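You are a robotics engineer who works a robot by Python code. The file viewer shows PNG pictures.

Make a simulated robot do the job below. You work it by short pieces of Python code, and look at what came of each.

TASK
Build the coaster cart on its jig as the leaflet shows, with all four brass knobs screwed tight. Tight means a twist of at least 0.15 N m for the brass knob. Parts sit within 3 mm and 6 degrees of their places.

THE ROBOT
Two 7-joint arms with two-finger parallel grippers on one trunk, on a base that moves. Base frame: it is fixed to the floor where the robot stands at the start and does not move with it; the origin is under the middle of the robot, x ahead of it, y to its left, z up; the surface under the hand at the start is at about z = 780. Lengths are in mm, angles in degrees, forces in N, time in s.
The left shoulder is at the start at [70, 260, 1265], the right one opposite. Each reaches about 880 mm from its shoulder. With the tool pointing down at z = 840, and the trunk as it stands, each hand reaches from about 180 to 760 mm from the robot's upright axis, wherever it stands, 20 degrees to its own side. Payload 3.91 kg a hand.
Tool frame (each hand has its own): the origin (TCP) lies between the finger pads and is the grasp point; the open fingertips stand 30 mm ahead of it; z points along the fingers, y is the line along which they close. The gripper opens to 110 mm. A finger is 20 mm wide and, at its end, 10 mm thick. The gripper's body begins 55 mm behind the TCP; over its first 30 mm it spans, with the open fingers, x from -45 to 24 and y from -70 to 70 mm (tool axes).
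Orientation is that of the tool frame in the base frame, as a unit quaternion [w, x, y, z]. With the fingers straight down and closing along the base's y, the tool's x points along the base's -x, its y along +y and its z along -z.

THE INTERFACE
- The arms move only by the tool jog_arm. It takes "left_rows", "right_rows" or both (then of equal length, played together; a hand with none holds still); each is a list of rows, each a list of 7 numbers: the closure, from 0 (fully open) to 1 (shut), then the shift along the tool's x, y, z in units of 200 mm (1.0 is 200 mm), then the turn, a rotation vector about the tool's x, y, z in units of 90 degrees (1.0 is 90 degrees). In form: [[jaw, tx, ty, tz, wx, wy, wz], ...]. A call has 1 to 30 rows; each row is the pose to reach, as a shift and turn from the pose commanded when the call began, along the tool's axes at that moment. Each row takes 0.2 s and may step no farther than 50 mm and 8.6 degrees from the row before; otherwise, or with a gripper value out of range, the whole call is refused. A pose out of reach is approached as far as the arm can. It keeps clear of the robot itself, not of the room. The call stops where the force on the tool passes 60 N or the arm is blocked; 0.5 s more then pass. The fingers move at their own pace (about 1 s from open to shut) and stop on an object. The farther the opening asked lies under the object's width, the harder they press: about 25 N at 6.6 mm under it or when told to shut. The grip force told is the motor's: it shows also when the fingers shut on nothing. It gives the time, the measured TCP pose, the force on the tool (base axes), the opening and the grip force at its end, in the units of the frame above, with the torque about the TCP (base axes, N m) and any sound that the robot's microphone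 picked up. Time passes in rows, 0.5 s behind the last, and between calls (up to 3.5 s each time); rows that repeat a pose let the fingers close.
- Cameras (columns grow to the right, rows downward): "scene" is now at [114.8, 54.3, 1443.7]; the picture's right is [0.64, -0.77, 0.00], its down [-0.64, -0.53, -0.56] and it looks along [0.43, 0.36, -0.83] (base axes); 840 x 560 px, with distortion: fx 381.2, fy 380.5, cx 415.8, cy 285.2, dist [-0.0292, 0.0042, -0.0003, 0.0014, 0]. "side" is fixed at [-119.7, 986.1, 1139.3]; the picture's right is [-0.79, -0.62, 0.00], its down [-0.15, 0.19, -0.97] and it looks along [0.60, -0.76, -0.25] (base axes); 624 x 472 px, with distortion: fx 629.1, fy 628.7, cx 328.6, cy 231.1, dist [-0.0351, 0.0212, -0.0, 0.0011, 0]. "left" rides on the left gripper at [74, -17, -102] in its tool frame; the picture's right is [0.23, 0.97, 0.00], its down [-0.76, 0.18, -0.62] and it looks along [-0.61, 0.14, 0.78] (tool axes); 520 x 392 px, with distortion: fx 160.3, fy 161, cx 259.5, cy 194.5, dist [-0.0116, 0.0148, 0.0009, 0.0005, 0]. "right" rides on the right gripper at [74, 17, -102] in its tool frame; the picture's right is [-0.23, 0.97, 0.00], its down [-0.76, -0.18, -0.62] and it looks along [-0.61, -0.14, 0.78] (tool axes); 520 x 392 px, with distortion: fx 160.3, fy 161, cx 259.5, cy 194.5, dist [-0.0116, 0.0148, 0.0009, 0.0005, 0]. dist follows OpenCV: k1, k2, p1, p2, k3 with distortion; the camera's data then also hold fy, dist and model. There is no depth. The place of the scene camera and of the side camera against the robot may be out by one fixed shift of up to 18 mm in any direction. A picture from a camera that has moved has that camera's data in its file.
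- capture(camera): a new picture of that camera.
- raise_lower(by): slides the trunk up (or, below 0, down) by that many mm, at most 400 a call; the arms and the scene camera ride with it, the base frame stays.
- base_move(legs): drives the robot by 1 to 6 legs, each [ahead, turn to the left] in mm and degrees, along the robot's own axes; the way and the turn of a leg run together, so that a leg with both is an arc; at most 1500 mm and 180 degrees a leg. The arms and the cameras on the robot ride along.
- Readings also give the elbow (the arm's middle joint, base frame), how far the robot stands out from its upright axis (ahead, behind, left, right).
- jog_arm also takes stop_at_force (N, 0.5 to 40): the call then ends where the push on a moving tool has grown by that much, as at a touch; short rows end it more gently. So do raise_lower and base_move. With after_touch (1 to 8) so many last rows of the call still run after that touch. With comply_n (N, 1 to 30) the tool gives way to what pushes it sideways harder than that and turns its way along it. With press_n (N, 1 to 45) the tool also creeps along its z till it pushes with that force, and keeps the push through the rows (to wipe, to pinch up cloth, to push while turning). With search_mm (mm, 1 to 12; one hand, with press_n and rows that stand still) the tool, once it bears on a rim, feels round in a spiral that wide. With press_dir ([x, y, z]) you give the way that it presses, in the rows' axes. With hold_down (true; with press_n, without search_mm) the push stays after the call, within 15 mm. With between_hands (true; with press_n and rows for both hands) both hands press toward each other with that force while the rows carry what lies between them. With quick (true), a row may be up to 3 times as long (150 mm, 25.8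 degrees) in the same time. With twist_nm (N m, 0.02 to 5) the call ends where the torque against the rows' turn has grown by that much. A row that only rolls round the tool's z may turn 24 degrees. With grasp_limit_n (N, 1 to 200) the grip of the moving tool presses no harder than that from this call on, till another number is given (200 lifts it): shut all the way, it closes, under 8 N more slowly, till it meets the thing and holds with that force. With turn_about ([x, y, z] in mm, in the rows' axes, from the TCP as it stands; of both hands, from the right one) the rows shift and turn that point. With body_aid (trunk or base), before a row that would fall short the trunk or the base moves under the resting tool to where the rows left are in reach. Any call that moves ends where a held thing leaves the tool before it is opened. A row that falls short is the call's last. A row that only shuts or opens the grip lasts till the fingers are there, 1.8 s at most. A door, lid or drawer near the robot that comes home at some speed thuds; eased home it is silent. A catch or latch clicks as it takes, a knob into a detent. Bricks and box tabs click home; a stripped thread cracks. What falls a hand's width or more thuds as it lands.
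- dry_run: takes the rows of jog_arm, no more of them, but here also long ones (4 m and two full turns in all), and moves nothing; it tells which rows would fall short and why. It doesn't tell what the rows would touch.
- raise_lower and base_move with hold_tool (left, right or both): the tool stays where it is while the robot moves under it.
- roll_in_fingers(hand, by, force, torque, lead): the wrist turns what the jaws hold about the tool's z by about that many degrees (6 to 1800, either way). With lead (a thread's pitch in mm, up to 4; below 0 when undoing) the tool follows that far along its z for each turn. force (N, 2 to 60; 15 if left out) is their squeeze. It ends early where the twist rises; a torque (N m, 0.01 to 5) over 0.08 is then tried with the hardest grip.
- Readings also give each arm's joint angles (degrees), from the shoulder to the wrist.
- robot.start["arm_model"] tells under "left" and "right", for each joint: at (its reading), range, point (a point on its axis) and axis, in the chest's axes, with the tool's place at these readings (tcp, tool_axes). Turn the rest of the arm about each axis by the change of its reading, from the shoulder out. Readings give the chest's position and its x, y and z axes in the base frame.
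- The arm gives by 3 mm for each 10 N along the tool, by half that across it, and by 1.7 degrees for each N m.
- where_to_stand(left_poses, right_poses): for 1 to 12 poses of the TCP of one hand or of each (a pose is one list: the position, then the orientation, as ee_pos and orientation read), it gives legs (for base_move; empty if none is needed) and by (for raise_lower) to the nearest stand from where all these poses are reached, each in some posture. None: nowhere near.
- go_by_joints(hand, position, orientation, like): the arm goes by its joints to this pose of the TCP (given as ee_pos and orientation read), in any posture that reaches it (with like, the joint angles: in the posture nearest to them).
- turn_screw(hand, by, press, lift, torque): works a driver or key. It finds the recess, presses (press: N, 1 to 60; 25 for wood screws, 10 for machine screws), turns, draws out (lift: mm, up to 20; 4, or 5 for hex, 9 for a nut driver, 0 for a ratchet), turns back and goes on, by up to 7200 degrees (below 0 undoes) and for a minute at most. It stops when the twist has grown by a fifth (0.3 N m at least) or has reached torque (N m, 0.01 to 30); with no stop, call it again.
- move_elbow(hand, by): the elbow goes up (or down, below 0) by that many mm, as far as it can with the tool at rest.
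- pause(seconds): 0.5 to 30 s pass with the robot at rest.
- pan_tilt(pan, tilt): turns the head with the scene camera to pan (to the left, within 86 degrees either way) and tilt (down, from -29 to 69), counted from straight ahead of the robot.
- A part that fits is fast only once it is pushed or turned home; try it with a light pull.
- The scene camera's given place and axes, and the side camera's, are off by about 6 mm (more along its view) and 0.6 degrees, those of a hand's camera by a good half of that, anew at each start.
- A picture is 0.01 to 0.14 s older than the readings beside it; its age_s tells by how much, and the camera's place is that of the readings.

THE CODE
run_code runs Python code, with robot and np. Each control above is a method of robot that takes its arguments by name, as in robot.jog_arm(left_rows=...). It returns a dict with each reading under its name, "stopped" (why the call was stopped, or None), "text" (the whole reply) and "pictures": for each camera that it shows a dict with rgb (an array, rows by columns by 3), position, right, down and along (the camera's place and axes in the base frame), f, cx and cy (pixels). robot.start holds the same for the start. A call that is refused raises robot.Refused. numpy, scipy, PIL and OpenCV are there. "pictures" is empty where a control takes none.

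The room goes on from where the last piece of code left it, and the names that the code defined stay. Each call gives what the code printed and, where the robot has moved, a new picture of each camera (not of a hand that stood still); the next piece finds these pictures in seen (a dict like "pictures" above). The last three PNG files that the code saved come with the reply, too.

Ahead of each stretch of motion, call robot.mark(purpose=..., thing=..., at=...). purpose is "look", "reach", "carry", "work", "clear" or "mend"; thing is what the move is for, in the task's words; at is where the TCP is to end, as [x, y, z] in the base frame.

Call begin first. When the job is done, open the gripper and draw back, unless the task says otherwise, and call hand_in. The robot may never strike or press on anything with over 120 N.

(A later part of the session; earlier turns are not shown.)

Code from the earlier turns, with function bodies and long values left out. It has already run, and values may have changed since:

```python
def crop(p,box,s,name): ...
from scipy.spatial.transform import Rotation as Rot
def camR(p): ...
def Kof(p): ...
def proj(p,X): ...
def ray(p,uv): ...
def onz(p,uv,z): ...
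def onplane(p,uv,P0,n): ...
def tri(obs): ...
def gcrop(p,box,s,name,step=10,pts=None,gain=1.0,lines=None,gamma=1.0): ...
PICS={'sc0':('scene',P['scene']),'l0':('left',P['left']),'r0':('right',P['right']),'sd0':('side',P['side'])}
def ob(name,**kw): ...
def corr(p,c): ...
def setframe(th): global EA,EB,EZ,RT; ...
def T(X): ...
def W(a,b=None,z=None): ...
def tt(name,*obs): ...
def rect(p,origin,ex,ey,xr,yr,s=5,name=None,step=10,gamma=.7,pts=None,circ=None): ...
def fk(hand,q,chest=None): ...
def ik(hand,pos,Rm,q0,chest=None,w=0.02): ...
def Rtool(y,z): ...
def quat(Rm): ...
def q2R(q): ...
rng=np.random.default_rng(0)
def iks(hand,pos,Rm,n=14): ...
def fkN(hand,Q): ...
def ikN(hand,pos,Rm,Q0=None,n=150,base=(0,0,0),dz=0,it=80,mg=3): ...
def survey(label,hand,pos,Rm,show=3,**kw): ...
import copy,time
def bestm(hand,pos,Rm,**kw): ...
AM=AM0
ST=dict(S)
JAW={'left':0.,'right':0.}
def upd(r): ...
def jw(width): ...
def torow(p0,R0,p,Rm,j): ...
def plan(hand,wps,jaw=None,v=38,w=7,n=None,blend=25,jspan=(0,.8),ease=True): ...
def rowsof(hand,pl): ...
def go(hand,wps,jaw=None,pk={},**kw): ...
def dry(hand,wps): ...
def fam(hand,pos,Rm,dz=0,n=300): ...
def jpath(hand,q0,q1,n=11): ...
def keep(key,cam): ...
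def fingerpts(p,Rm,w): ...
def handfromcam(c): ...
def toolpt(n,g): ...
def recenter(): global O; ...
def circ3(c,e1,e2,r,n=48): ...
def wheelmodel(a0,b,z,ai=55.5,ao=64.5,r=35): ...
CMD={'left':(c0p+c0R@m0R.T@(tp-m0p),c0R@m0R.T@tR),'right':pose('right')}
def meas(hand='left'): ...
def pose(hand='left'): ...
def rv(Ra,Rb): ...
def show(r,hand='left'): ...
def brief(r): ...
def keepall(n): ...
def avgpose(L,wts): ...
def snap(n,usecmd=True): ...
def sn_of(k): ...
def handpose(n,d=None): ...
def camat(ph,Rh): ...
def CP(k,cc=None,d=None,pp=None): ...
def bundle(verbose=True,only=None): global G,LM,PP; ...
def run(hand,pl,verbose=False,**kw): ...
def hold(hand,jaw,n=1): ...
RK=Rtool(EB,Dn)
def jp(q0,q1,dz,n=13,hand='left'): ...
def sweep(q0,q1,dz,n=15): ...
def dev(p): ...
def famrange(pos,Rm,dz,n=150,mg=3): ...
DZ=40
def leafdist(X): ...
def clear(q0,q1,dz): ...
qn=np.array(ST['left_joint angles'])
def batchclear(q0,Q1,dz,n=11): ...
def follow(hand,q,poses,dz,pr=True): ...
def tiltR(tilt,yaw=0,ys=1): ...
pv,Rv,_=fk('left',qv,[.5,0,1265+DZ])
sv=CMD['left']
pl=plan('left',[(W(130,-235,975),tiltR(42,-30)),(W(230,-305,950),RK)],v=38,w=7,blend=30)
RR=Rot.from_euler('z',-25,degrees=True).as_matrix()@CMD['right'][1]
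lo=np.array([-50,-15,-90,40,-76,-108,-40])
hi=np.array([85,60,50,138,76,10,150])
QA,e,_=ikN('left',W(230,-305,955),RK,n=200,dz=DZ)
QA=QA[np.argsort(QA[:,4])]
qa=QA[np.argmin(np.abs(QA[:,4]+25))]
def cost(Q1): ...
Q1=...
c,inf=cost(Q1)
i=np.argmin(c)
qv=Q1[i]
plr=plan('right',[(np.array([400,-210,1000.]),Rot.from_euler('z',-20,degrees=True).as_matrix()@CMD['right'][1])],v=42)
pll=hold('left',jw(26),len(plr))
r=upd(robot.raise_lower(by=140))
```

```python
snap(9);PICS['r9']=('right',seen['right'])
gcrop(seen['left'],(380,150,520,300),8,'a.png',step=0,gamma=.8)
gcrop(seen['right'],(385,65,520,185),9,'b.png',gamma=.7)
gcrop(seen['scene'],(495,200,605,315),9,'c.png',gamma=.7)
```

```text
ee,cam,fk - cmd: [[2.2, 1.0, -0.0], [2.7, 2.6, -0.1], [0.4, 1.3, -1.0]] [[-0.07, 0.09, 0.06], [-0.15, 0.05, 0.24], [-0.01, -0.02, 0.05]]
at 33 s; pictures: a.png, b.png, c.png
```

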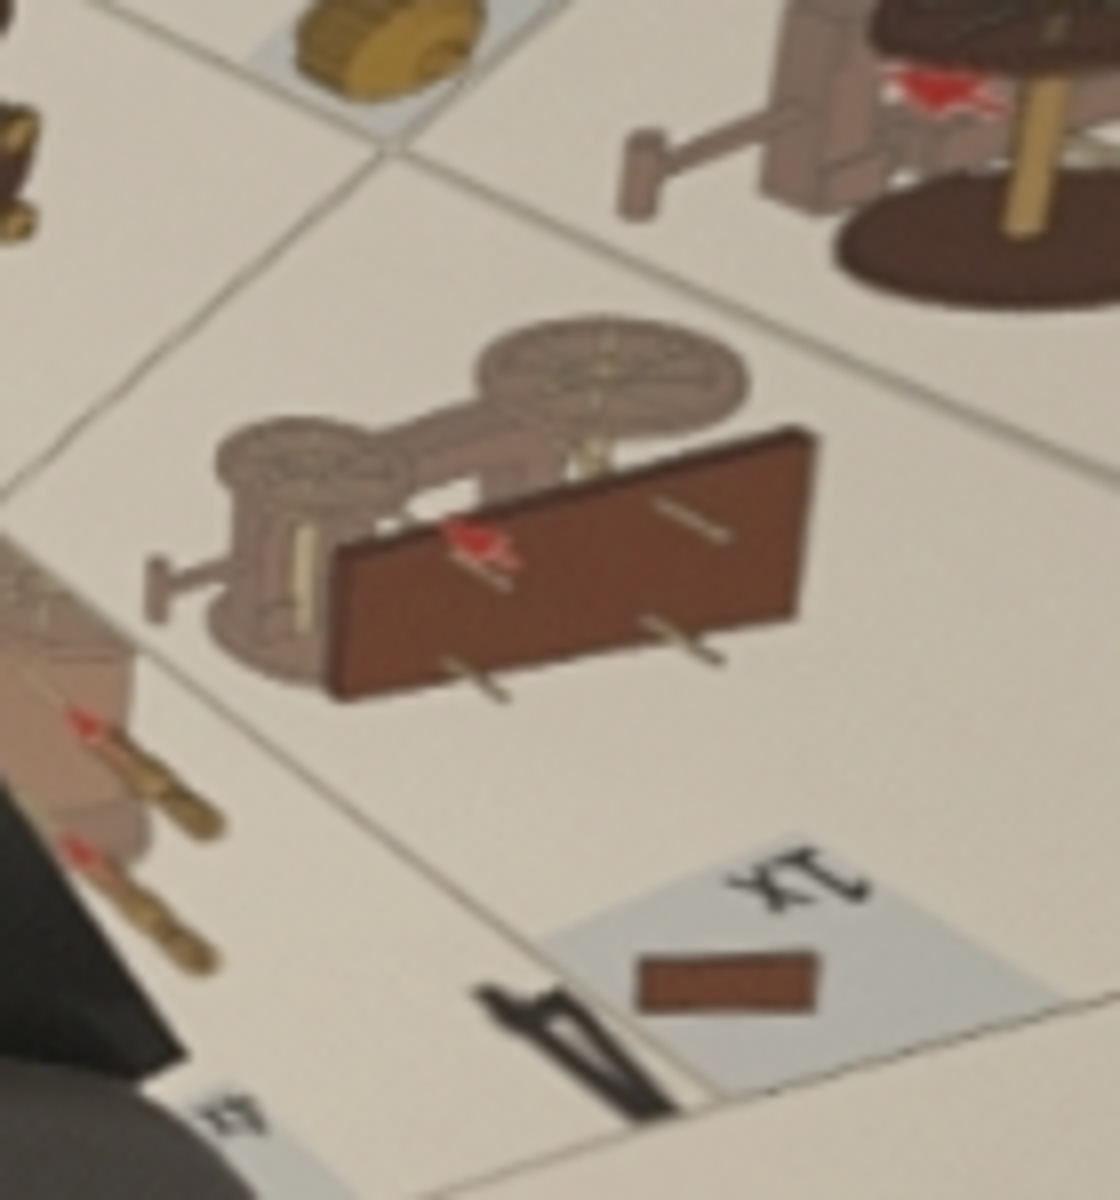

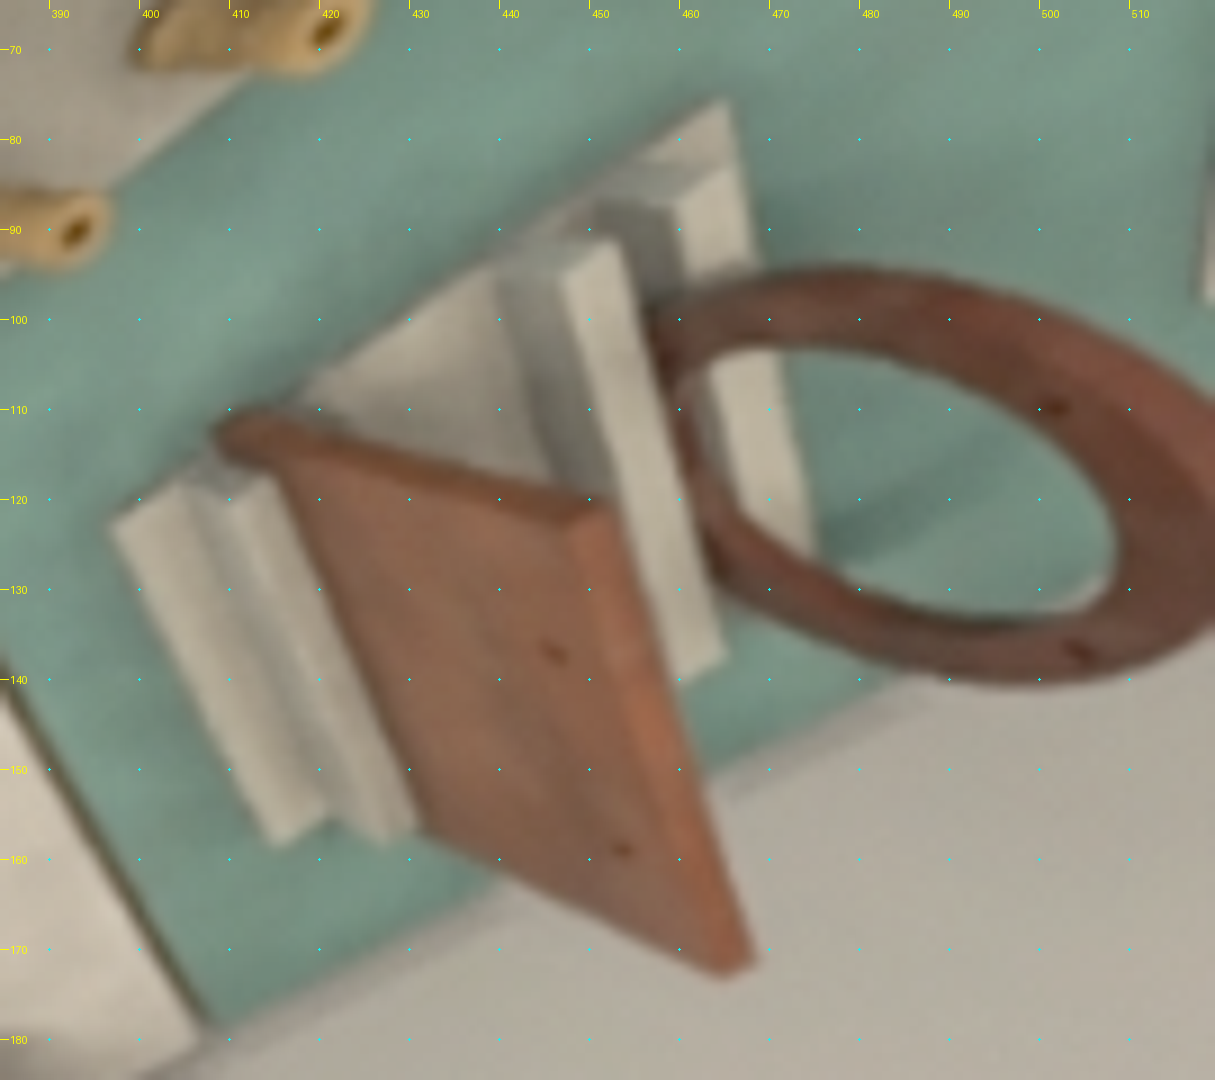

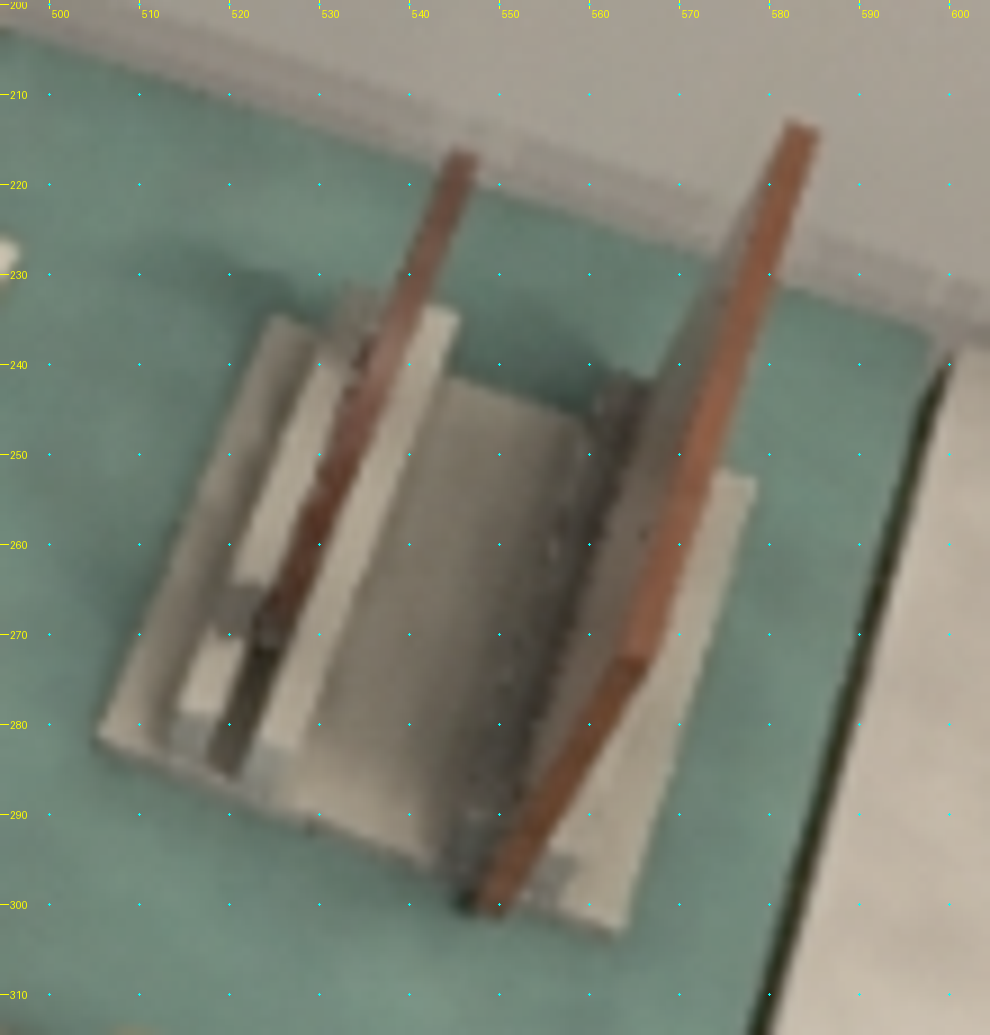

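```python
def gj(hand,pos,Rm,like):
    r=upd(robot.go_by_joints(hand=hand,position=[float(x) for x in pos],orientation=[float(x) for x in quat(Rm)],like=[float(x) for x in like]))
    CMD[hand]=(np.array(pos,float),Rm);show(r,hand);b=brief(r)
    if b: print(b)
    return r
robot.mark(purpose='reach',thing='deck board',at=list(W(230,-305,891)))
pv,Rv,_=fk('left',qv,ST['chest position'])
r=gj('left',pv,Rv,qv)
q1=np.array(ST['left_joint angles']);jp(q1,qa,ST['chest position'][2]-1265,7)
```

```text
stop None | T [  50.82 -150.45 1015.9 ] w 26.0 gf 0.1 F [-0.36  0.19 -0.4 ] M [0. 0. 0.] q [30.6, 43.5, -57.3, 137.1, -6.1, -94.0, 41.7] chest z 1304.9 t 36.0
   cmd [  49.4  -149.37 1016.36] meas-cmd [ 1.42 -1.08 -0.46] [ 0.08 -0.04  0.24]
0.0 [  50. -150. 1017.] z [ 0.79 -0.1  -0.6 ] y [0.45 0.77 0.46] wrist [-101. -131. 1132.] elbow [-126.  171. 1062.]
0.17 [ 143. -156. 1033.] z [ 0.81  0.05 -0.58] y [0.26 0.86 0.44] wrist [ -12. -165. 1143.] elbow [-100.  118. 1051.]
0.33 [ 215. -154. 1043.] z [ 0.76  0.17 -0.63] y [0.1  0.92 0.37] wrist [  70. -187. 1162.] elbow [ -76.   62. 1049.]
0.5 [ 262. -158. 1038.] z [ 0.64  0.22 -0.73] y [-0.01  0.96  0.28] wrist [ 140. -201. 1178.] elbow [ -57.    4. 1056.]
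0.67 [ 282. -180. 1016.] z [ 0.47  0.2  -0.86] y [-0.07  0.98  0.19] wrist [ 193. -218. 1180.] elbow [ -45.  -53. 1071.]
0.83 [ 273. -229.  984.] z [ 0.25  0.11 -0.96] y [-0.06  0.99  0.1 ] wrist [ 225. -250. 1167.] elbow [ -39. -110. 1093.]
1.0 [ 230. -305.  955.] z [ 0. -0. -1.] y [0. 1. 0.] wrist [ 230. -305. 1145.] elbow [ -42. -164. 1120.]
at 36 s; pictures: scene, left, side
```

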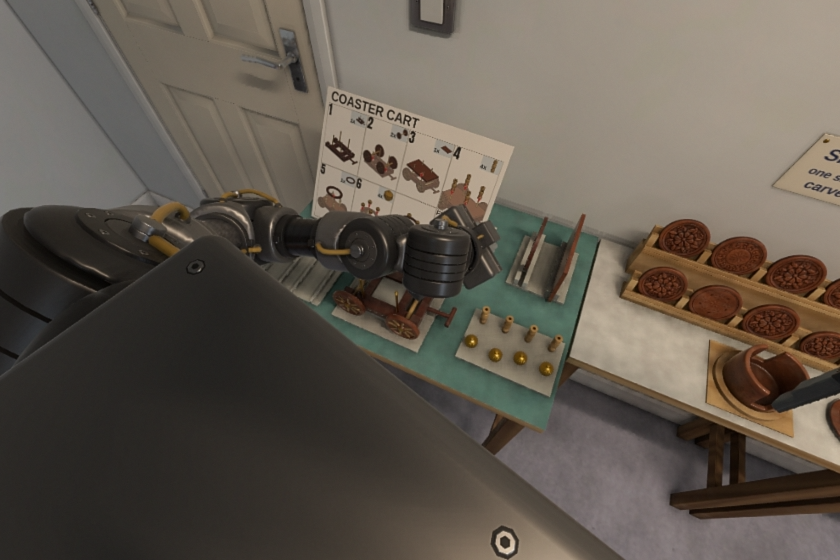

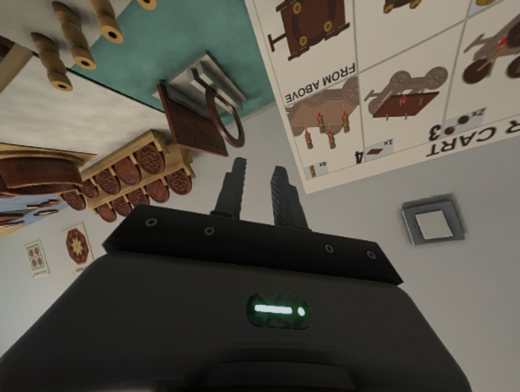

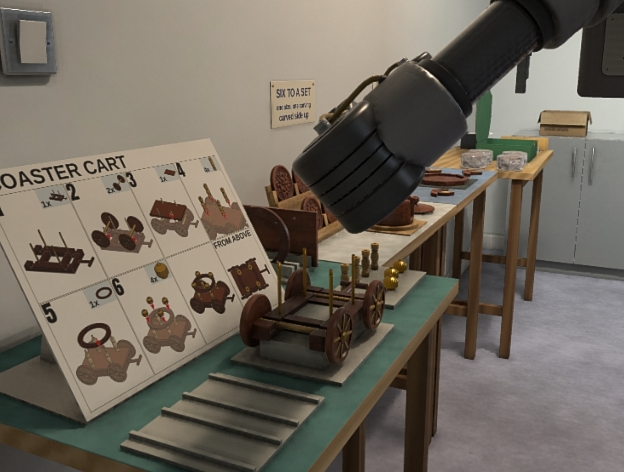

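```python
snap(10)
pl=plan('left',[(W(160,-255,985),tiltR(35,-15)),(W(230,-305,950),RK)],v=38,w=7,blend=30,jaw=jw(28))
_=follow('left',q1,[x[:2] for x in pl],DZ)
pl2=pl+[(W(230,-305,z),RK,jw(28)) for z in(920,890,920,950)]
print(robot.dry_run(left_rows=rowsof('left',pl2))['text'])
gcrop(CP('l10'),(0,0,260,170),5,'a.png',pts=[LM[n] for n in LM],gamma=.6)
```

```text
ee,cam,fk - cmd: [[1.4, -1.1, -0.5], [1.1, -0.3, -0.9], [0.8, 0.2, 0.8]] [[0.08, -0.04, 0.24], [0.01, -0.02, 0.38], [0.18, -0.04, 0.25]]
[  59. -158. 1014.] [ 29.  41. -55. 135.   0. -93.  35.] err 0.0 elbow [-131.  159. 1049.] wrist [ -88. -138. 1132.]
[  76. -175. 1009.] [ 27.  35. -51. 130.  10. -94.  25.] err 0.0 elbow [-136.  126. 1025.] wrist [ -65. -155. 1135.]
[  97. -194. 1003.] [ 26.  27. -46. 124.  18. -95.  15.] err 0.0 elbow [-141.   82. 1002.] wrist [ -36. -174. 1137.]
[ 117. -214.  997.] [ 26.  19. -40. 118.  22. -96.  10.] err 0.0 elbow [-144.   37.  988.] wrist [  -7. -192. 1139.]
[ 138. -234.  991.] [ 26.  13. -35. 111.  24. -96.   6.] err 0.0 elbow [-144.   -7.  982.] wrist [  23. -209. 1140.]
[ 157. -251.  985.] [ 28.   7. -31. 104.  25. -96.   4.] err 0.0 elbow [-139.  -45.  986.] wrist [  52. -225. 1142.]
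[ 171. -263.  980.] [ 31.   3. -28.  97.  26. -98.   4.] err 0.0 elbow [-127.  -72.  996.] wrist [  80. -240. 1145.]
[ 183. -271.  974.] [  35.    0.  -26.   90.   26. -101.    4.] err 0.0 elbow [-112.  -94. 1012.] wrist [ 109. -255. 1148.]
[ 195. -280.  968.] [  39.   -3.  -24.   81.   26. -103.    5.] err 0.0 elbow [ -98. -116. 1030.] wrist [ 138. -269. 1149.]
[ 207. -288.  962.] [  43.   -6.  -21.   71.   25. -104.    5.] err 0.0 elbow [ -83. -137. 1052.] wrist [ 169. -282. 1148.]
[ 219. -297.  956.] [  49.   -8.  -17.   58.   25. -103.    6.] err 0.0 elbow [ -67. -159. 1082.] wrist [ 200. -294. 1145.]
[ 226. -302.  952.] [  53.  -10.  -14.   48.   24. -101.    6.] err 0.0 elbow [ -55. -173. 1107.] wrist [ 221. -302. 1142.]
[ 230. -305.  950.] [  56.  -11.  -12.   43.   23. -100.    7.] err 0.0 elbow [ -49. -179. 1121.] wrist [ 230. -305. 1140.]
every row is in reach
at 36 s; pictures: scene, side, a.png
```

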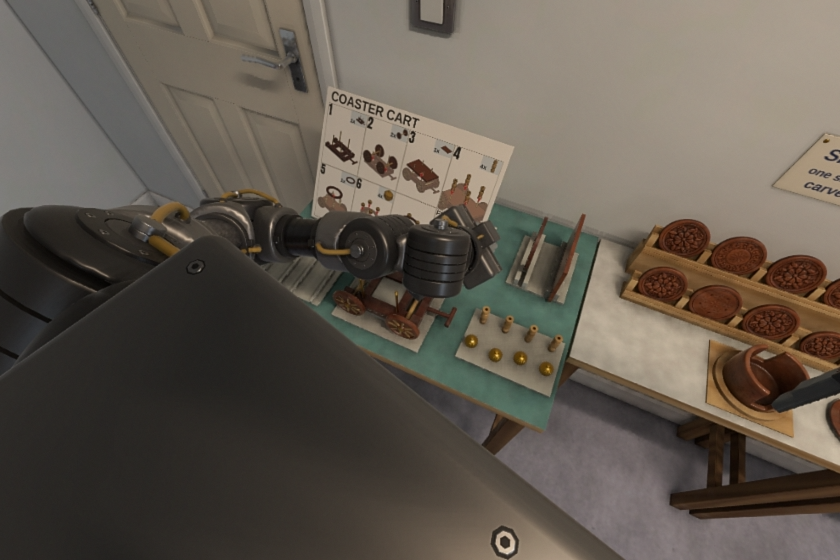

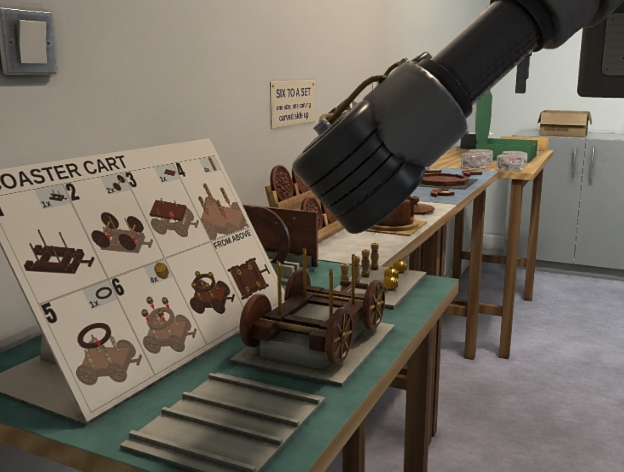

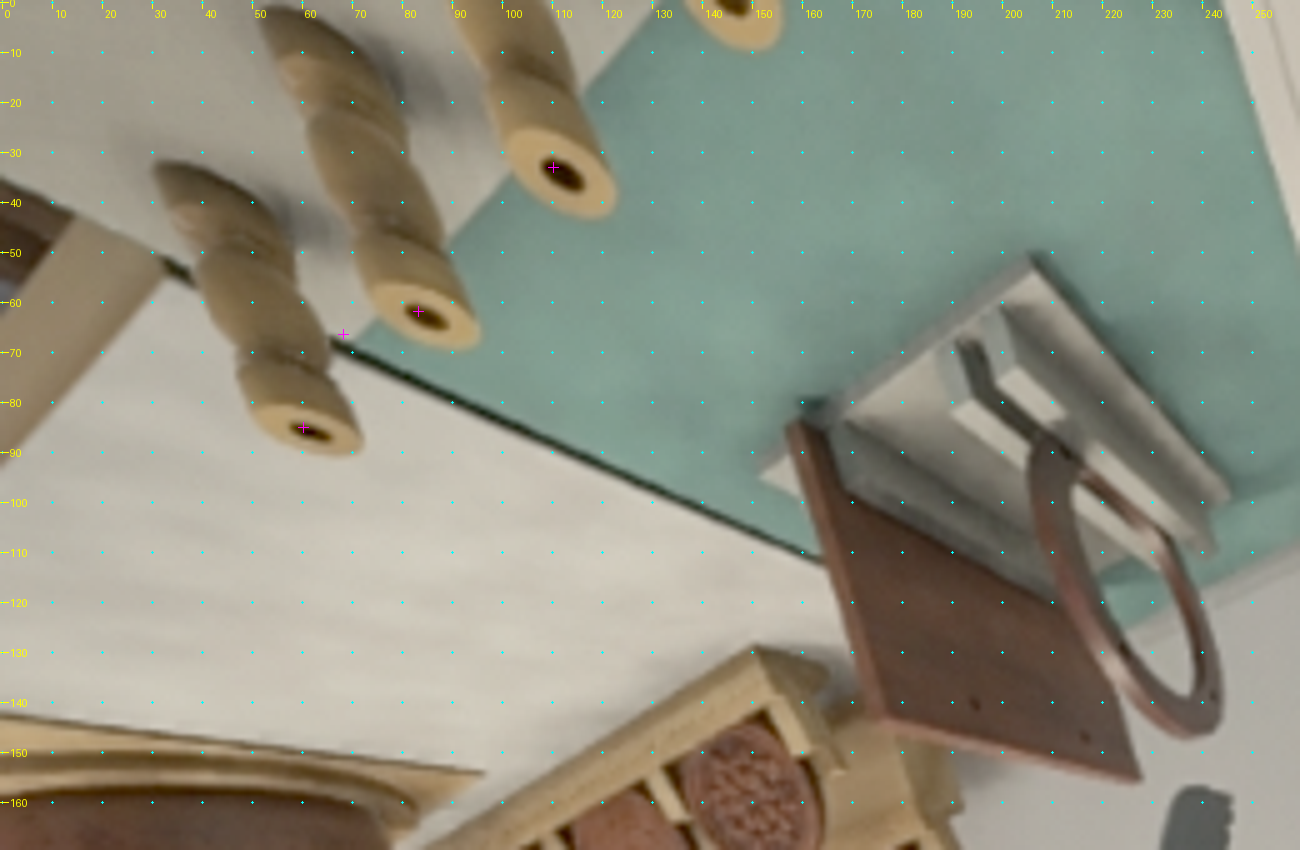

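```python
ob('p2',l10=(112.3,34.3));ob('p3',l10=(85,63));ob('p4',l10=(61.7,86))
r=run('left',pl)
```

```text
stop None | T [ 228.7  -306.19  949.6 ] w 28.2 gf 0.1 F [-0.03  0.32  0.6 ] M [-0.02  0.    0.  ] q [55.6, -11.3, -11.9, 42.6, 22.8, -99.8, 7.5] chest z 1304.9 t 39.0
   cmd [ 230. -305.  950.] meas-cmd [-1.3  -1.19 -0.4 ] [-0.1   0.13  0.14]
at 39 s; pictures: scene, left, side
```

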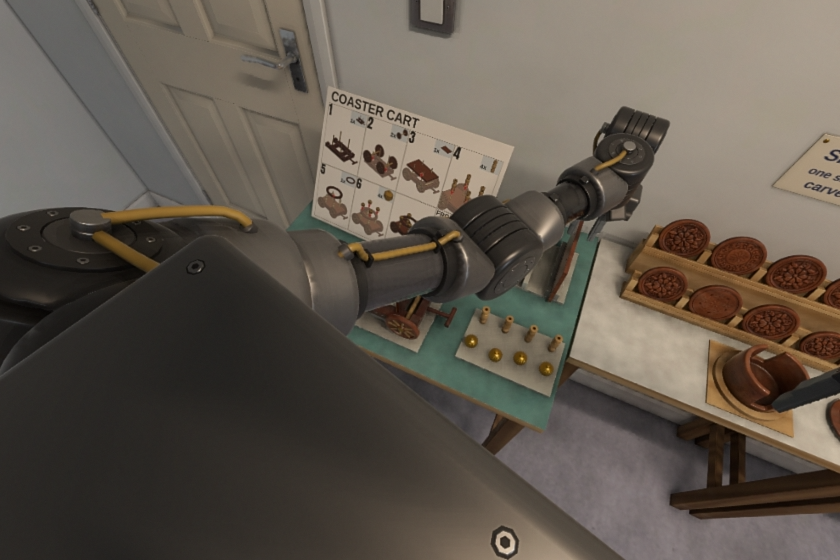

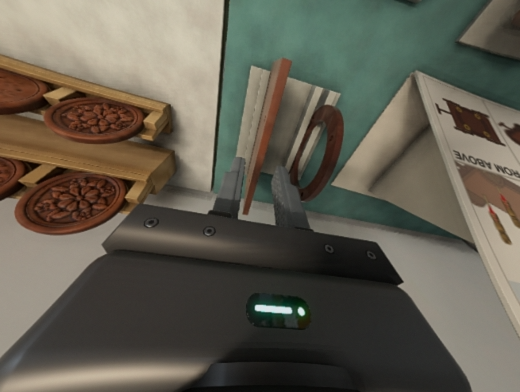

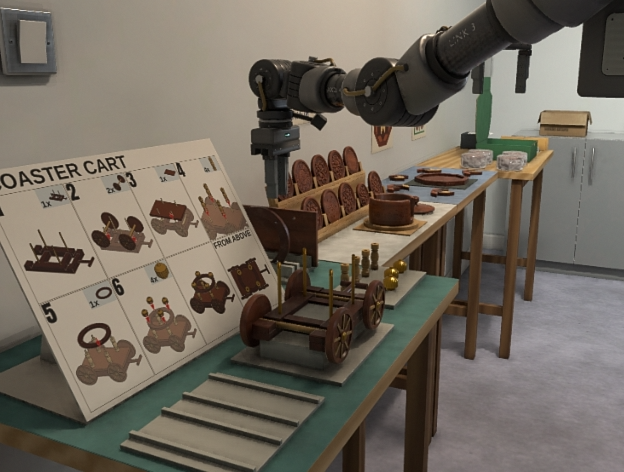

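```python
snap(11)
def boxlines(c,e1,e2,e3,h):
    c=np.array(c);L=[]
    for s in(-1,1):
        L.append(np.array([c+h[0]*e1*x+h[1]*e2*y+h[2]*e3*s for x,y in[(-1,-1),(1,-1),(1,1),(-1,1),(-1,-1)]]))
    for x in(-1,1):
        for y in(-1,1): L.append(np.array([c+h[0]*e1*x+h[1]*e2*y+h[2]*e3*s for s in(-1,1)]))
    return L
L=boxlines(W(230,-305.2,840.5),EA,EZ,EB,(85,54,3))
gcrop(CP('l11'),(225,45,365,225),7,'a.png',lines=L,gamma=.7,pts=[LM[n] for n in LM])
gcrop(CP('l11'),(225,45,365,225),7,'b.png',gamma=.6)
```

```text
ee,cam,fk - cmd: [[-1.3, -1.2, -0.4], [-0.8, -1.4, -0.1], [-0.2, 0.2, -0.7]] [[-0.1, 0.13, 0.14], [-0.06, 0.06, 0.24], [-0.11, 0.25, 0.28]]
at 39 s; pictures: a.png, b.png
```

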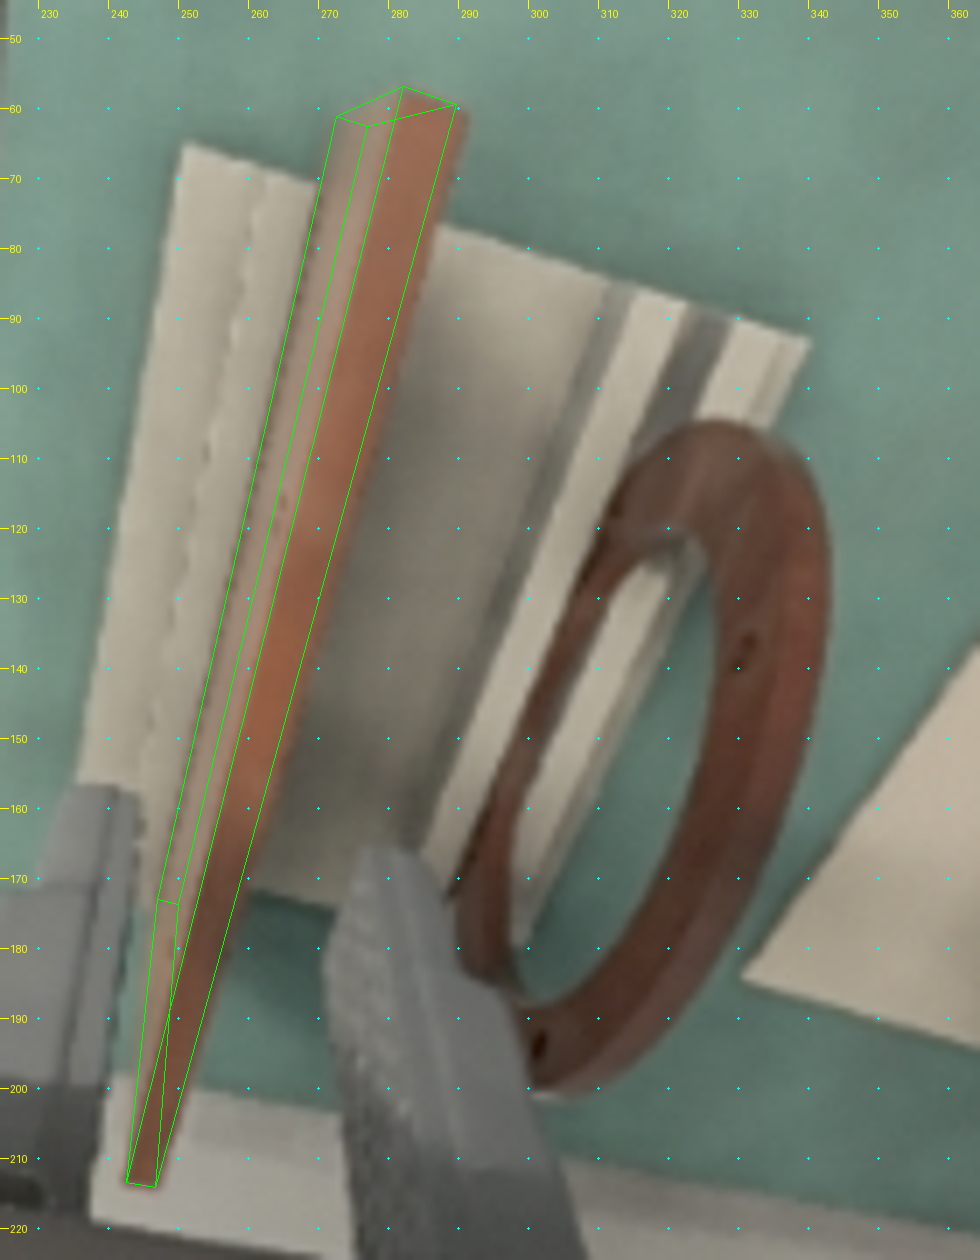

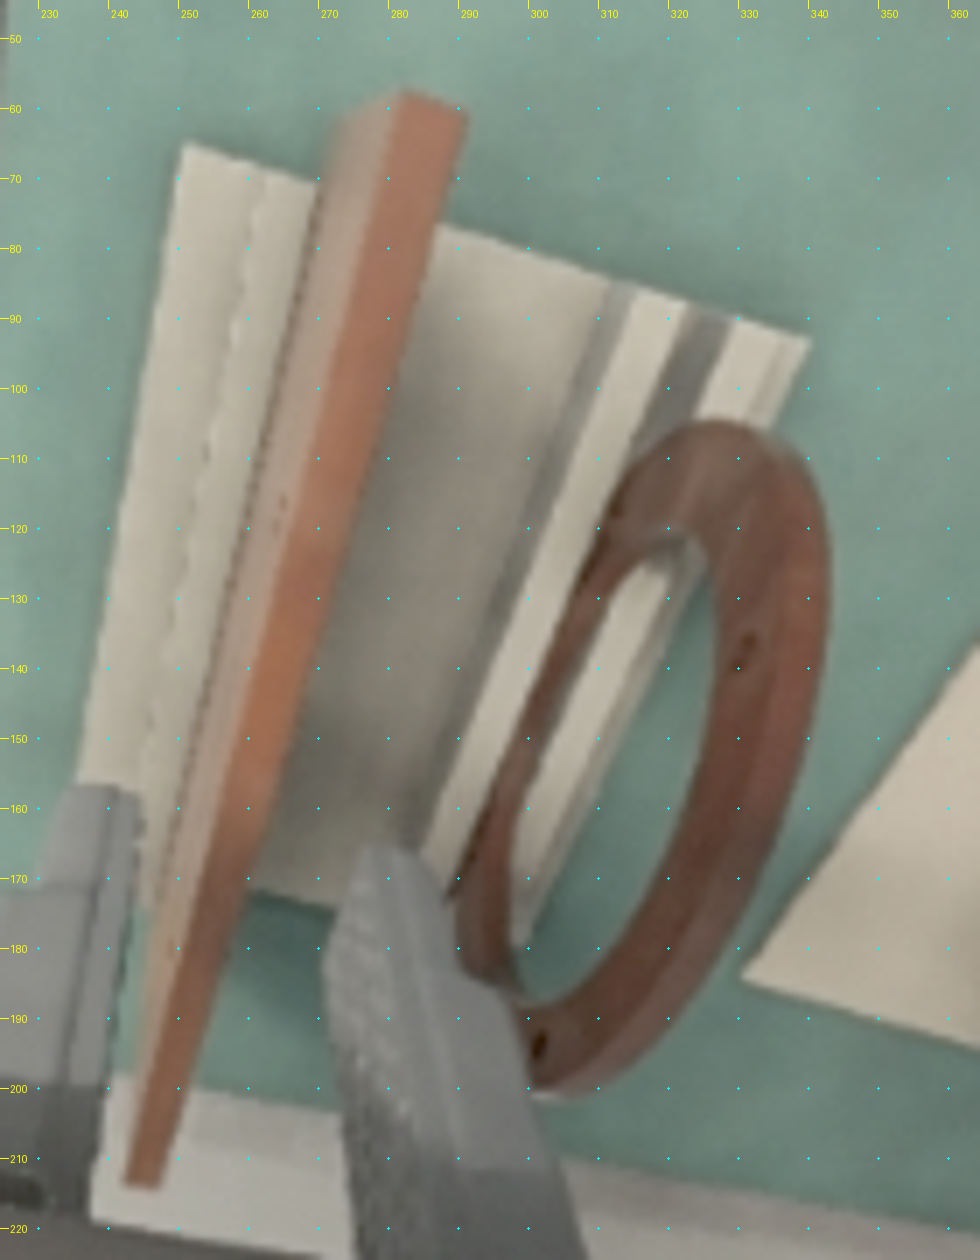

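```python
pl=plan('left',[(W(230.5,-304.3,888.5),RK)],v=20)
r=run('left',pl+[(pl[-1][0],pl[-1][1],1.0)])
snap(12)
RL=Rtool(EZ,EA)
def prR(pitch,roll,yaw=0):
    # tool pitched up from straight down (about EB), then rolled about its own z toward y=+Z
    return tiltR(pitch,yaw)@Rot.from_euler('z',roll,degrees=True).as_matrix()
print(rv(prR(90,90),RL))
BOX={'cart':([-70,-150,780],[70,98,866]),'rods':([-41,-41,780],[41,41,907]),'posts':([30,-347,780],[50,-184,838]),'knobs':([-40,-352,780],[3,-174,814]),
'rack':([153,-337,780],[308,-204,810]),'ring':([168,-242,780],[294,-231,910]),'table':([-120,-1500,700],[385,330,786]),'wall':([383,-2000,0],[500,2000,3000]),'coasters':([200,-900,780],[385,-390,960])}
def boxdist(X,b): 
    d=np.maximum(np.array(b[0])-X,X-np.array(b[1]));return np.linalg.norm(np.maximum(d,0),axis=1)+np.minimum(d.max(1),0)
def gridbox(lo,hi,n=(5,5,5)): return np.array(np.meshgrid(*[np.linspace(l,h,k) for l,h,k in zip(lo,hi,n)])).reshape(3,-1).T
HAND=np.vstack([gridbox([-10,-25,-55],[10,25,30],(2,2,6)),gridbox([-45,-60,-115],[24,60,-55],(4,7,3)),gridbox([55,-40,-130],[100,5,-85],(2,2,2)),gridbox([-45,-45,-240],[45,45,-115],(3,3,4))])
DECK=gridbox([-85,-4,-6],[85,4,102],(18,2,12))
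def check(pl,extra=None,skip=(),hand=HAND):
    for p,Rm,_ in pl:
        out=[]
        for nm,pts in(('hand',hand),('load',extra)):
            if pts is None: continue
            X=T(p+pts@Rm.T);d={k:boxdist(X,b).min() for k,b in BOX.items() if k not in skip};d['leaflet']=leafdist(X).min()
            k=min(d,key=d.get);out.append(f'{nm} {k} {d[k]:.0f}')
        print(T(p).round(0),out)
pl=plan('left',[(W(230,-304.5,950),RK),(W(120,-295,985),prR(42,8)),(W(0,-170,985),prR(78,62)),(W(-48,0,975),RL),(W(-48,0,928),RL)],v=42,w=7.8,blend=25)
print(len(pl));check(pl,DECK);_=follow('left',ST['left_joint angles'],[x[:2] for x in pl],DZ)
print(robot.dry_run(left_rows=rowsof('left',pl+[(W(-48,0,853),RL,1.)]))['text'])
```

```text
stop None | T [ 229.49 -304.64  887.7 ] w 7.8 gf 24.8 F [-1.11 -0.35  0.5 ] M [-0.    0.03  0.  ] q [55.8, -12.4, -7.1, 30.7, 18.9, -87.2, 9.2] chest z 1304.9 t 41.2
   cmd [ 230.5 -304.3  888.5] meas-cmd [-1.01 -0.34 -0.8 ] [-0.13 -0.1   0.14]
ee,cam,fk - cmd: [[-1.0, -0.3, -0.8], [-1.3, -2.1, 61.4], [-0.4, 0.1, -0.4]] [[-0.13, -0.1, 0.14], [-0.06, 0.06, 0.24], [-0.1, -0.0, 0.1]]
[-0.  0.  0.]
23
[ 230. -304.  907.] ['hand coasters 26', 'load rack -5']
[ 229. -304.  938.] ['hand ring 37', 'load rack 26']
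[ 215. -303.  955.] ['hand ring 39', 'load rack 36']
[ 195. -302.  961.] ['hand ring 39', 'load rack 35']
[ 176. -300.  967.] ['hand ring 41', 'load rack 37']
[ 157. -298.  973.] ['hand ring 45', 'load rack 41']
[ 137. -297.  979.] ['hand ring 53', 'load ring 45']
[ 119. -292.  984.] ['hand ring 63', 'load ring 40']
[ 104. -279.  985.] ['hand ring 70', 'load ring 24']
[  90. -264.  985.] ['hand ring 80', 'load ring 10']
[  76. -250.  985.] ['hand ring 91', 'load ring 17']
[  62. -235.  985.] ['hand ring 99', 'load ring 28']
[  48. -220.  985.] ['hand cart 79', 'load cart 33']
[  34. -206.  985.] ['hand cart 65', 'load cart 36']
[  20. -191.  985.] ['hand cart 62', 'load cart 44']
[   6. -176.  985.] ['hand cart 63', 'load cart 54']
[  -6. -147.  984.] ['hand cart 64', 'load rods 41']
[ -17. -109.  981.] ['hand cart 60', 'load rods 36']
[-28. -70. 979.] ['hand rods 49', 'load rods 45']
[-39. -31. 977.] ['hand rods 43', 'load rods 56']
[-47.  -3. 963.] ['hand rods 31', 'load rods 52']
[-48.   0. 940.] ['hand rods 8', 'load rods 29']
[-48.   0. 928.] ['hand rods -4', 'load rods 17']
[ 230. -304.  907.] [ 55. -12.  -9.  35.  20. -91.   8.] err 0.0 elbow [ -51. -182. 1120.] wrist [ 230. -304. 1097.]
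[ 229. -304.  938.] [ 54. -11. -12.  43.  23. -98.   7.] err 0.0 elbow [ -52. -178. 1115.] wrist [ 227. -304. 1128.]
[ 215. -303.  955.] [  49.   -9.  -20.   57.   27. -103.    6.] err 0.0 elbow [ -67. -162. 1083.] wrist [ 196. -304. 1144.]
[ 195. -302.  961.] [  44.   -5.  -29.   71.   30. -105.    8.] err 0.0 elbow [ -83. -136. 1052.] wrist [ 152. -304. 1146.]
[ 176. -300.  967.] [  40.   -0.  -37.   82.   32. -104.   12.] err 0.0 elbow [ -91. -106. 1033.] wrist [ 109. -302. 1145.]
[ 157. -298.  973.] [  39.    5.  -46.   91.   34. -103.   18.] err 0.0 elbow [ -92.  -73. 1024.] wrist [  68. -300. 1141.]
[ 137. -297.  979.] [  40.   11.  -58.   99.   35. -102.   27.] err 0.0 elbow [ -82.  -38. 1030.] wrist [  27. -298. 1134.]
[ 119. -292.  984.] [  45.   17.  -71.  105.   34. -101.   38.] err 0.0 elbow [ -61.   -7. 1051.] wrist [  -8. -294. 1125.]
[ 104. -279.  985.] [  51.   22.  -82.  110.   31. -103.   46.] err 0.0 elbow [ -41.   15. 1078.] wrist [ -33. -285. 1116.]
[  90. -264.  985.] [  56.   24.  -92.  114.   26. -104.   53.] err 0.0 elbow [ -24.   29. 1105.] wrist [ -56. -275. 1105.]
[  76. -250.  985.] [  62.   26. -101.  117.   20. -107.   61.] err 0.0 elbow [ -10.   35. 1131.] wrist [ -79. -263. 1094.]
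[  62. -235.  985.] [  66.   26. -109.  121.   13. -109.   68.] err 0.0 elbow [   0.   35. 1153.] wrist [-101. -249. 1082.]
[  48. -220.  985.] [  69.   25. -116.  123.    5. -113.   75.] err 0.0 elbow [   7.   31. 1168.] wrist [-122. -234. 1069.]
[  34. -206.  985.] [  73.   25. -124.  126.    0. -114.   80.] err 8.4 elbow [  14.   28. 1186.] wrist [-136. -212. 1057.]
[  20. -191.  985.] [  79.   23. -135.  128.    0. -114.   83.] err 22.4 elbow [  24.   14. 1215.] wrist [-144. -188. 1049.]
[   6. -176.  985.] [  83.   19. -145.  130.    0. -114.   86.] err 37.7 elbow [  31.   -4. 1239.] wrist [-150. -164. 1043.]
[  -6. -147.  984.] [  85.   22. -146.  132.   -6. -114.   88.] err 53.1 elbow [  29.   18. 1242.] wrist [-153. -133. 1041.]
[ -17. -109.  981.] [  20.   39.  -49.  142.  -83. -114.   75.] err 56.3 elbow [-166.  160. 1024.] wrist [-182.  -92. 1062.]
[-28. -70. 979.] [  20.   46.  -50.  143.  -83. -114.   74.] err 68.4 elbow [-172.  197. 1049.] wrist [-184.  -58. 1057.]
[-39. -31. 977.] [  19.   53.  -52.  143.  -83. -114.   74.] err 84.9 elbow [-175.  231. 1080.] wrist [-185.  -23. 1054.]
[-47.  -3. 963.] [  21.   57.  -57.  143.  -83. -114.   75.] err 97.6 elbow [-173.  247. 1101.] wrist [-189.   -3. 1052.]
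[-48.   0. 940.] [  23.   56.  -62.  143.  -83. -114.   77.] err 104.7 elbow [-164.  242. 1102.] wrist [-195.   -6. 1048.]
[-48.   0. 928.] [  28.   56.  -70.  140.  -83. -114.   82.] err 109.1 elbow [-151.  236. 1107.] wrist [-190.   -6. 1037.]
left hand would fall short: row 14, 15, 16, 17, 18, 19, 20, 21, 22, 23, 24 (row 14: joint 6 at its end (1 is at the shoulder); short by 6.0 mm and 2.0 degrees; another posture of the arm reaches the last pose; with body_aid the robot looks for a place from which the rows are in reach)
at 41 s; pictures: scene, left, side
```

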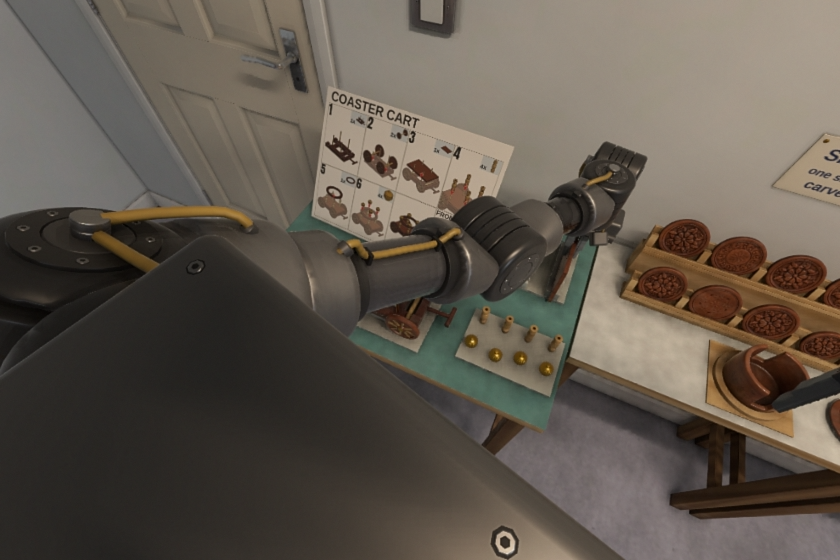

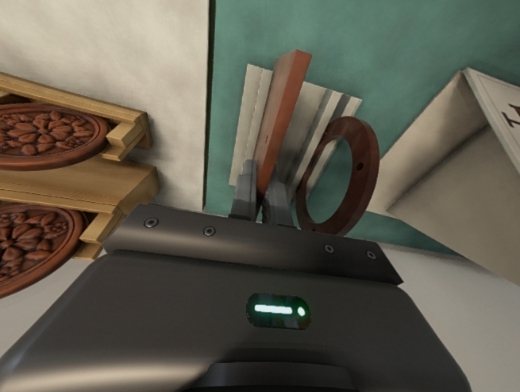

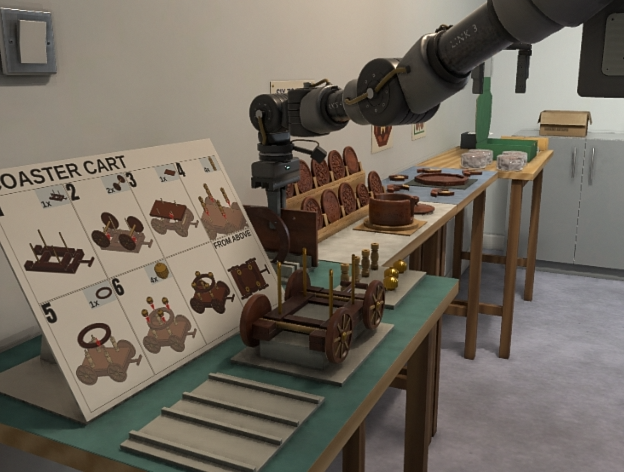

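```python
snap(12)
from scipy.interpolate import CubicSpline
def optpath(q0,q1,dz,load,skip=(),margin=18,nv=2,iters=25,N=300,n=14,jm=14,zmin=None,pref=0.0):
    rg=np.array(AM['left']['range']);s=np.linspace(0,1,n);kn=np.linspace(0,1,nv+2)
    B=CubicSpline(kn,np.eye(nv+2),bc_type='natural')(s)
    pts=np.vstack([HAND[::2]]+([load] if load is not None else []));c0=np.array([.5,0,1265+dz])
    boxes=[b for k,b in BOX.items() if k not in skip]
    def ev(V):
        M=len(V);K=np.concatenate([np.tile(q0,(M,1,1)),V,np.tile(q1,(M,1,1))],1);Q=np.einsum('sk,mkj->msj',B,K)
        p,R,jp_,_=fkN('left',Q.reshape(-1,7));p=p+c0
        X=T(p[:,None]+np.einsum('nij,kj->nki',R,pts)).astype(np.float32);Xf=X.reshape(-1,3)
        d=leafdist(Xf)-12
        for b in boxes: d=np.minimum(d,boxdist(Xf,b))
        d=d.reshape(M,n,-1).min(2)
        el=T(jp_[:,3]+c0);de=np.minimum.reduce([boxdist(el,b) for b in boxes]).reshape(M,n)-65
        mg=np.minimum(margin,np.minimum(d[:,:1]+margin*s*6,d[:,-1:]+margin*(1-s)*6))
        p=p.reshape(M,n,3);R=R.reshape(M,n,3,3)
        dl=np.linalg.norm(np.diff(p,axis=1),axis=2);tr=np.einsum('msij,msij->ms',R[:,:-1],R[:,1:]);da=np.degrees(np.arccos(np.clip((tr-1)/2,-1,1)))
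        jmg=np.minimum(Q-rg[:,0],rg[:,1]-Q);jlim=np.minimum(jm,np.minimum(jmg[:,:1],jmg[:,-1:]))
        c=dl.sum(1)+3*da.sum(1)+.3*np.linalg.norm(np.diff(Q,axis=1),axis=2).sum(1)+8*np.maximum(0,mg-d).sum(1)+4*np.maximum(0,30-de).sum(1)+6*np.maximum(0,jlim-jmg).sum((1,2))
        c=c+pref*(np.abs(Q[:,:,4])).mean(1)
        return c,Q,p,R,d
    mu=np.array([q0+(q1-q0)*k for k in kn[1:-1]]);V=mu+rng.normal(0,14,(N,nv,7))
    for it in range(iters):
        c=ev(V)[0];o=np.argsort(c)[:N//8];E=V[o]
        V=np.vstack([E[:10],E.mean(0)+np.einsum('ne,ekj->nkj',rng.normal(0,1,(N,len(E)))/np.sqrt(len(E))*1.15,E-E.mean(0))+rng.normal(0,.6,(N,nv,7))])
    c,Q,p,R,d=ev(V);i=np.argmin(c);print('cost',c[i].round(0),'clear',d[i].round(0))
    return Q[i],p[i],R[i]
DECKs=np.array([[x,0,z] for x in(-85,-42,0,42,85) for z in(-6,48,102)],float)
qA=follow('left',ST['left_joint angles'],[(W(230,-304.5,940),RK)],DZ)[0]
qLv=follow('left',[-36,10,-4,123,23,3,-83],[(W(-48,0,945),RL)],DZ)[0]
t0=time.time();Qp,pp_,Rp=optpath(qA,qLv,DZ,DECKs,margin=28,pref=1.0);print(time.time()-t0)
for q,p,Rm in zip(Qp,pp_,Rp): print(q.round(0),T(p).round(0),'z',RT@Rm[:,2],'y',RT@Rm[:,1])
```

```text
ee,cam,fk - cmd: [[-1.0, -0.3, -0.8], [-0.1, -0.4, -0.1], [-0.4, 0.1, -0.4]] [[-0.13, -0.1, 0.14], [-0.11, -0.1, 0.25], [-0.1, -0.0, 0.1]]
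[ 230. -304.  940.] [ 55. -11. -12.  41.  23. -98.   6.] err 0.0 elbow [ -50. -180. 1120.] wrist [ 230. -304. 1130.]
[-48.   0. 945.] [-38.  10.  -4. 125.  24.   1. -84.] err 0.0 elbow [-527.   88.  993.] wrist [-238.   -0.  945.]
cost 1035.0 clear [28. 29. 29. 29. 30. 34. 35. 28. 28. 50. 28. 53. 32. 13.]
17.44824242591858
[ 55. -11. -12.  41.  23. -98.   6.] [ 230. -304.  940.] z [ 0. -0. -1.] y [0. 1. 0.]
[  50.  -10.  -11.   53.   21. -100.    6.] [ 225. -305.  945.] z [ 0.06 -0.06 -1.  ] y [ 0.04  1.   -0.06]
[  45.  -10.  -11.   64.   18. -100.    5.] [ 216. -302.  951.] z [ 0.13 -0.11 -0.98] y [ 0.1   0.99 -0.1 ]
[  39.   -9.  -11.   75.   16. -100.    2.] [ 204. -298.  958.] z [ 0.23 -0.16 -0.96] y [ 0.19  0.97 -0.12]
[ 33.  -8. -12.  86.  14. -96.  -3.] [ 190. -295.  966.] z [ 0.35 -0.22 -0.91] y [ 0.32  0.94 -0.11]
[ 27.  -8. -12.  97.  13. -90. -13.] [ 174. -294.  980.] z [ 0.49 -0.29 -0.82] y [ 0.47  0.88 -0.03]
[ 20.  -8. -13. 107.  12. -81. -25.] [ 154. -292.  999.] z [ 0.64 -0.36 -0.68] y [0.59 0.8  0.14]
[ 12.  -7. -14. 116.  11. -70. -38.] [ 131. -281. 1020.] z [ 0.77 -0.39 -0.51] y [0.6  0.71 0.36]
[  4.  -6. -15. 123.  12. -57. -51.] [ 106. -257. 1036.] z [ 0.86 -0.38 -0.33] y [0.51 0.64 0.57]
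[ -4.  -5. -14. 128.  13. -45. -62.] [  81. -220. 1036.] z [ 0.92 -0.32 -0.2 ] y [0.36 0.57 0.74]
[-13.  -2. -12. 129.  15. -33. -70.] [  56. -172. 1019.] z [ 0.96 -0.23 -0.12] y [0.22 0.48 0.85]
[-21.   2. -10. 129.  17. -21. -76.] [  27. -117.  991.] z [ 0.99 -0.14 -0.08] y [0.12 0.36 0.93]
[-30.   6.  -7. 128.  20. -10. -80.] [ -8. -58. 963.] z [ 1.   -0.05 -0.04] y [0.05 0.19 0.98]
[-38.  10.  -4. 125.  24.   1. -84.] [-48.   0. 945.] z [ 1. -0. -0.] y [-0. -0.  1.]
at 41 s; pictures: none, as the robot has not moved
```

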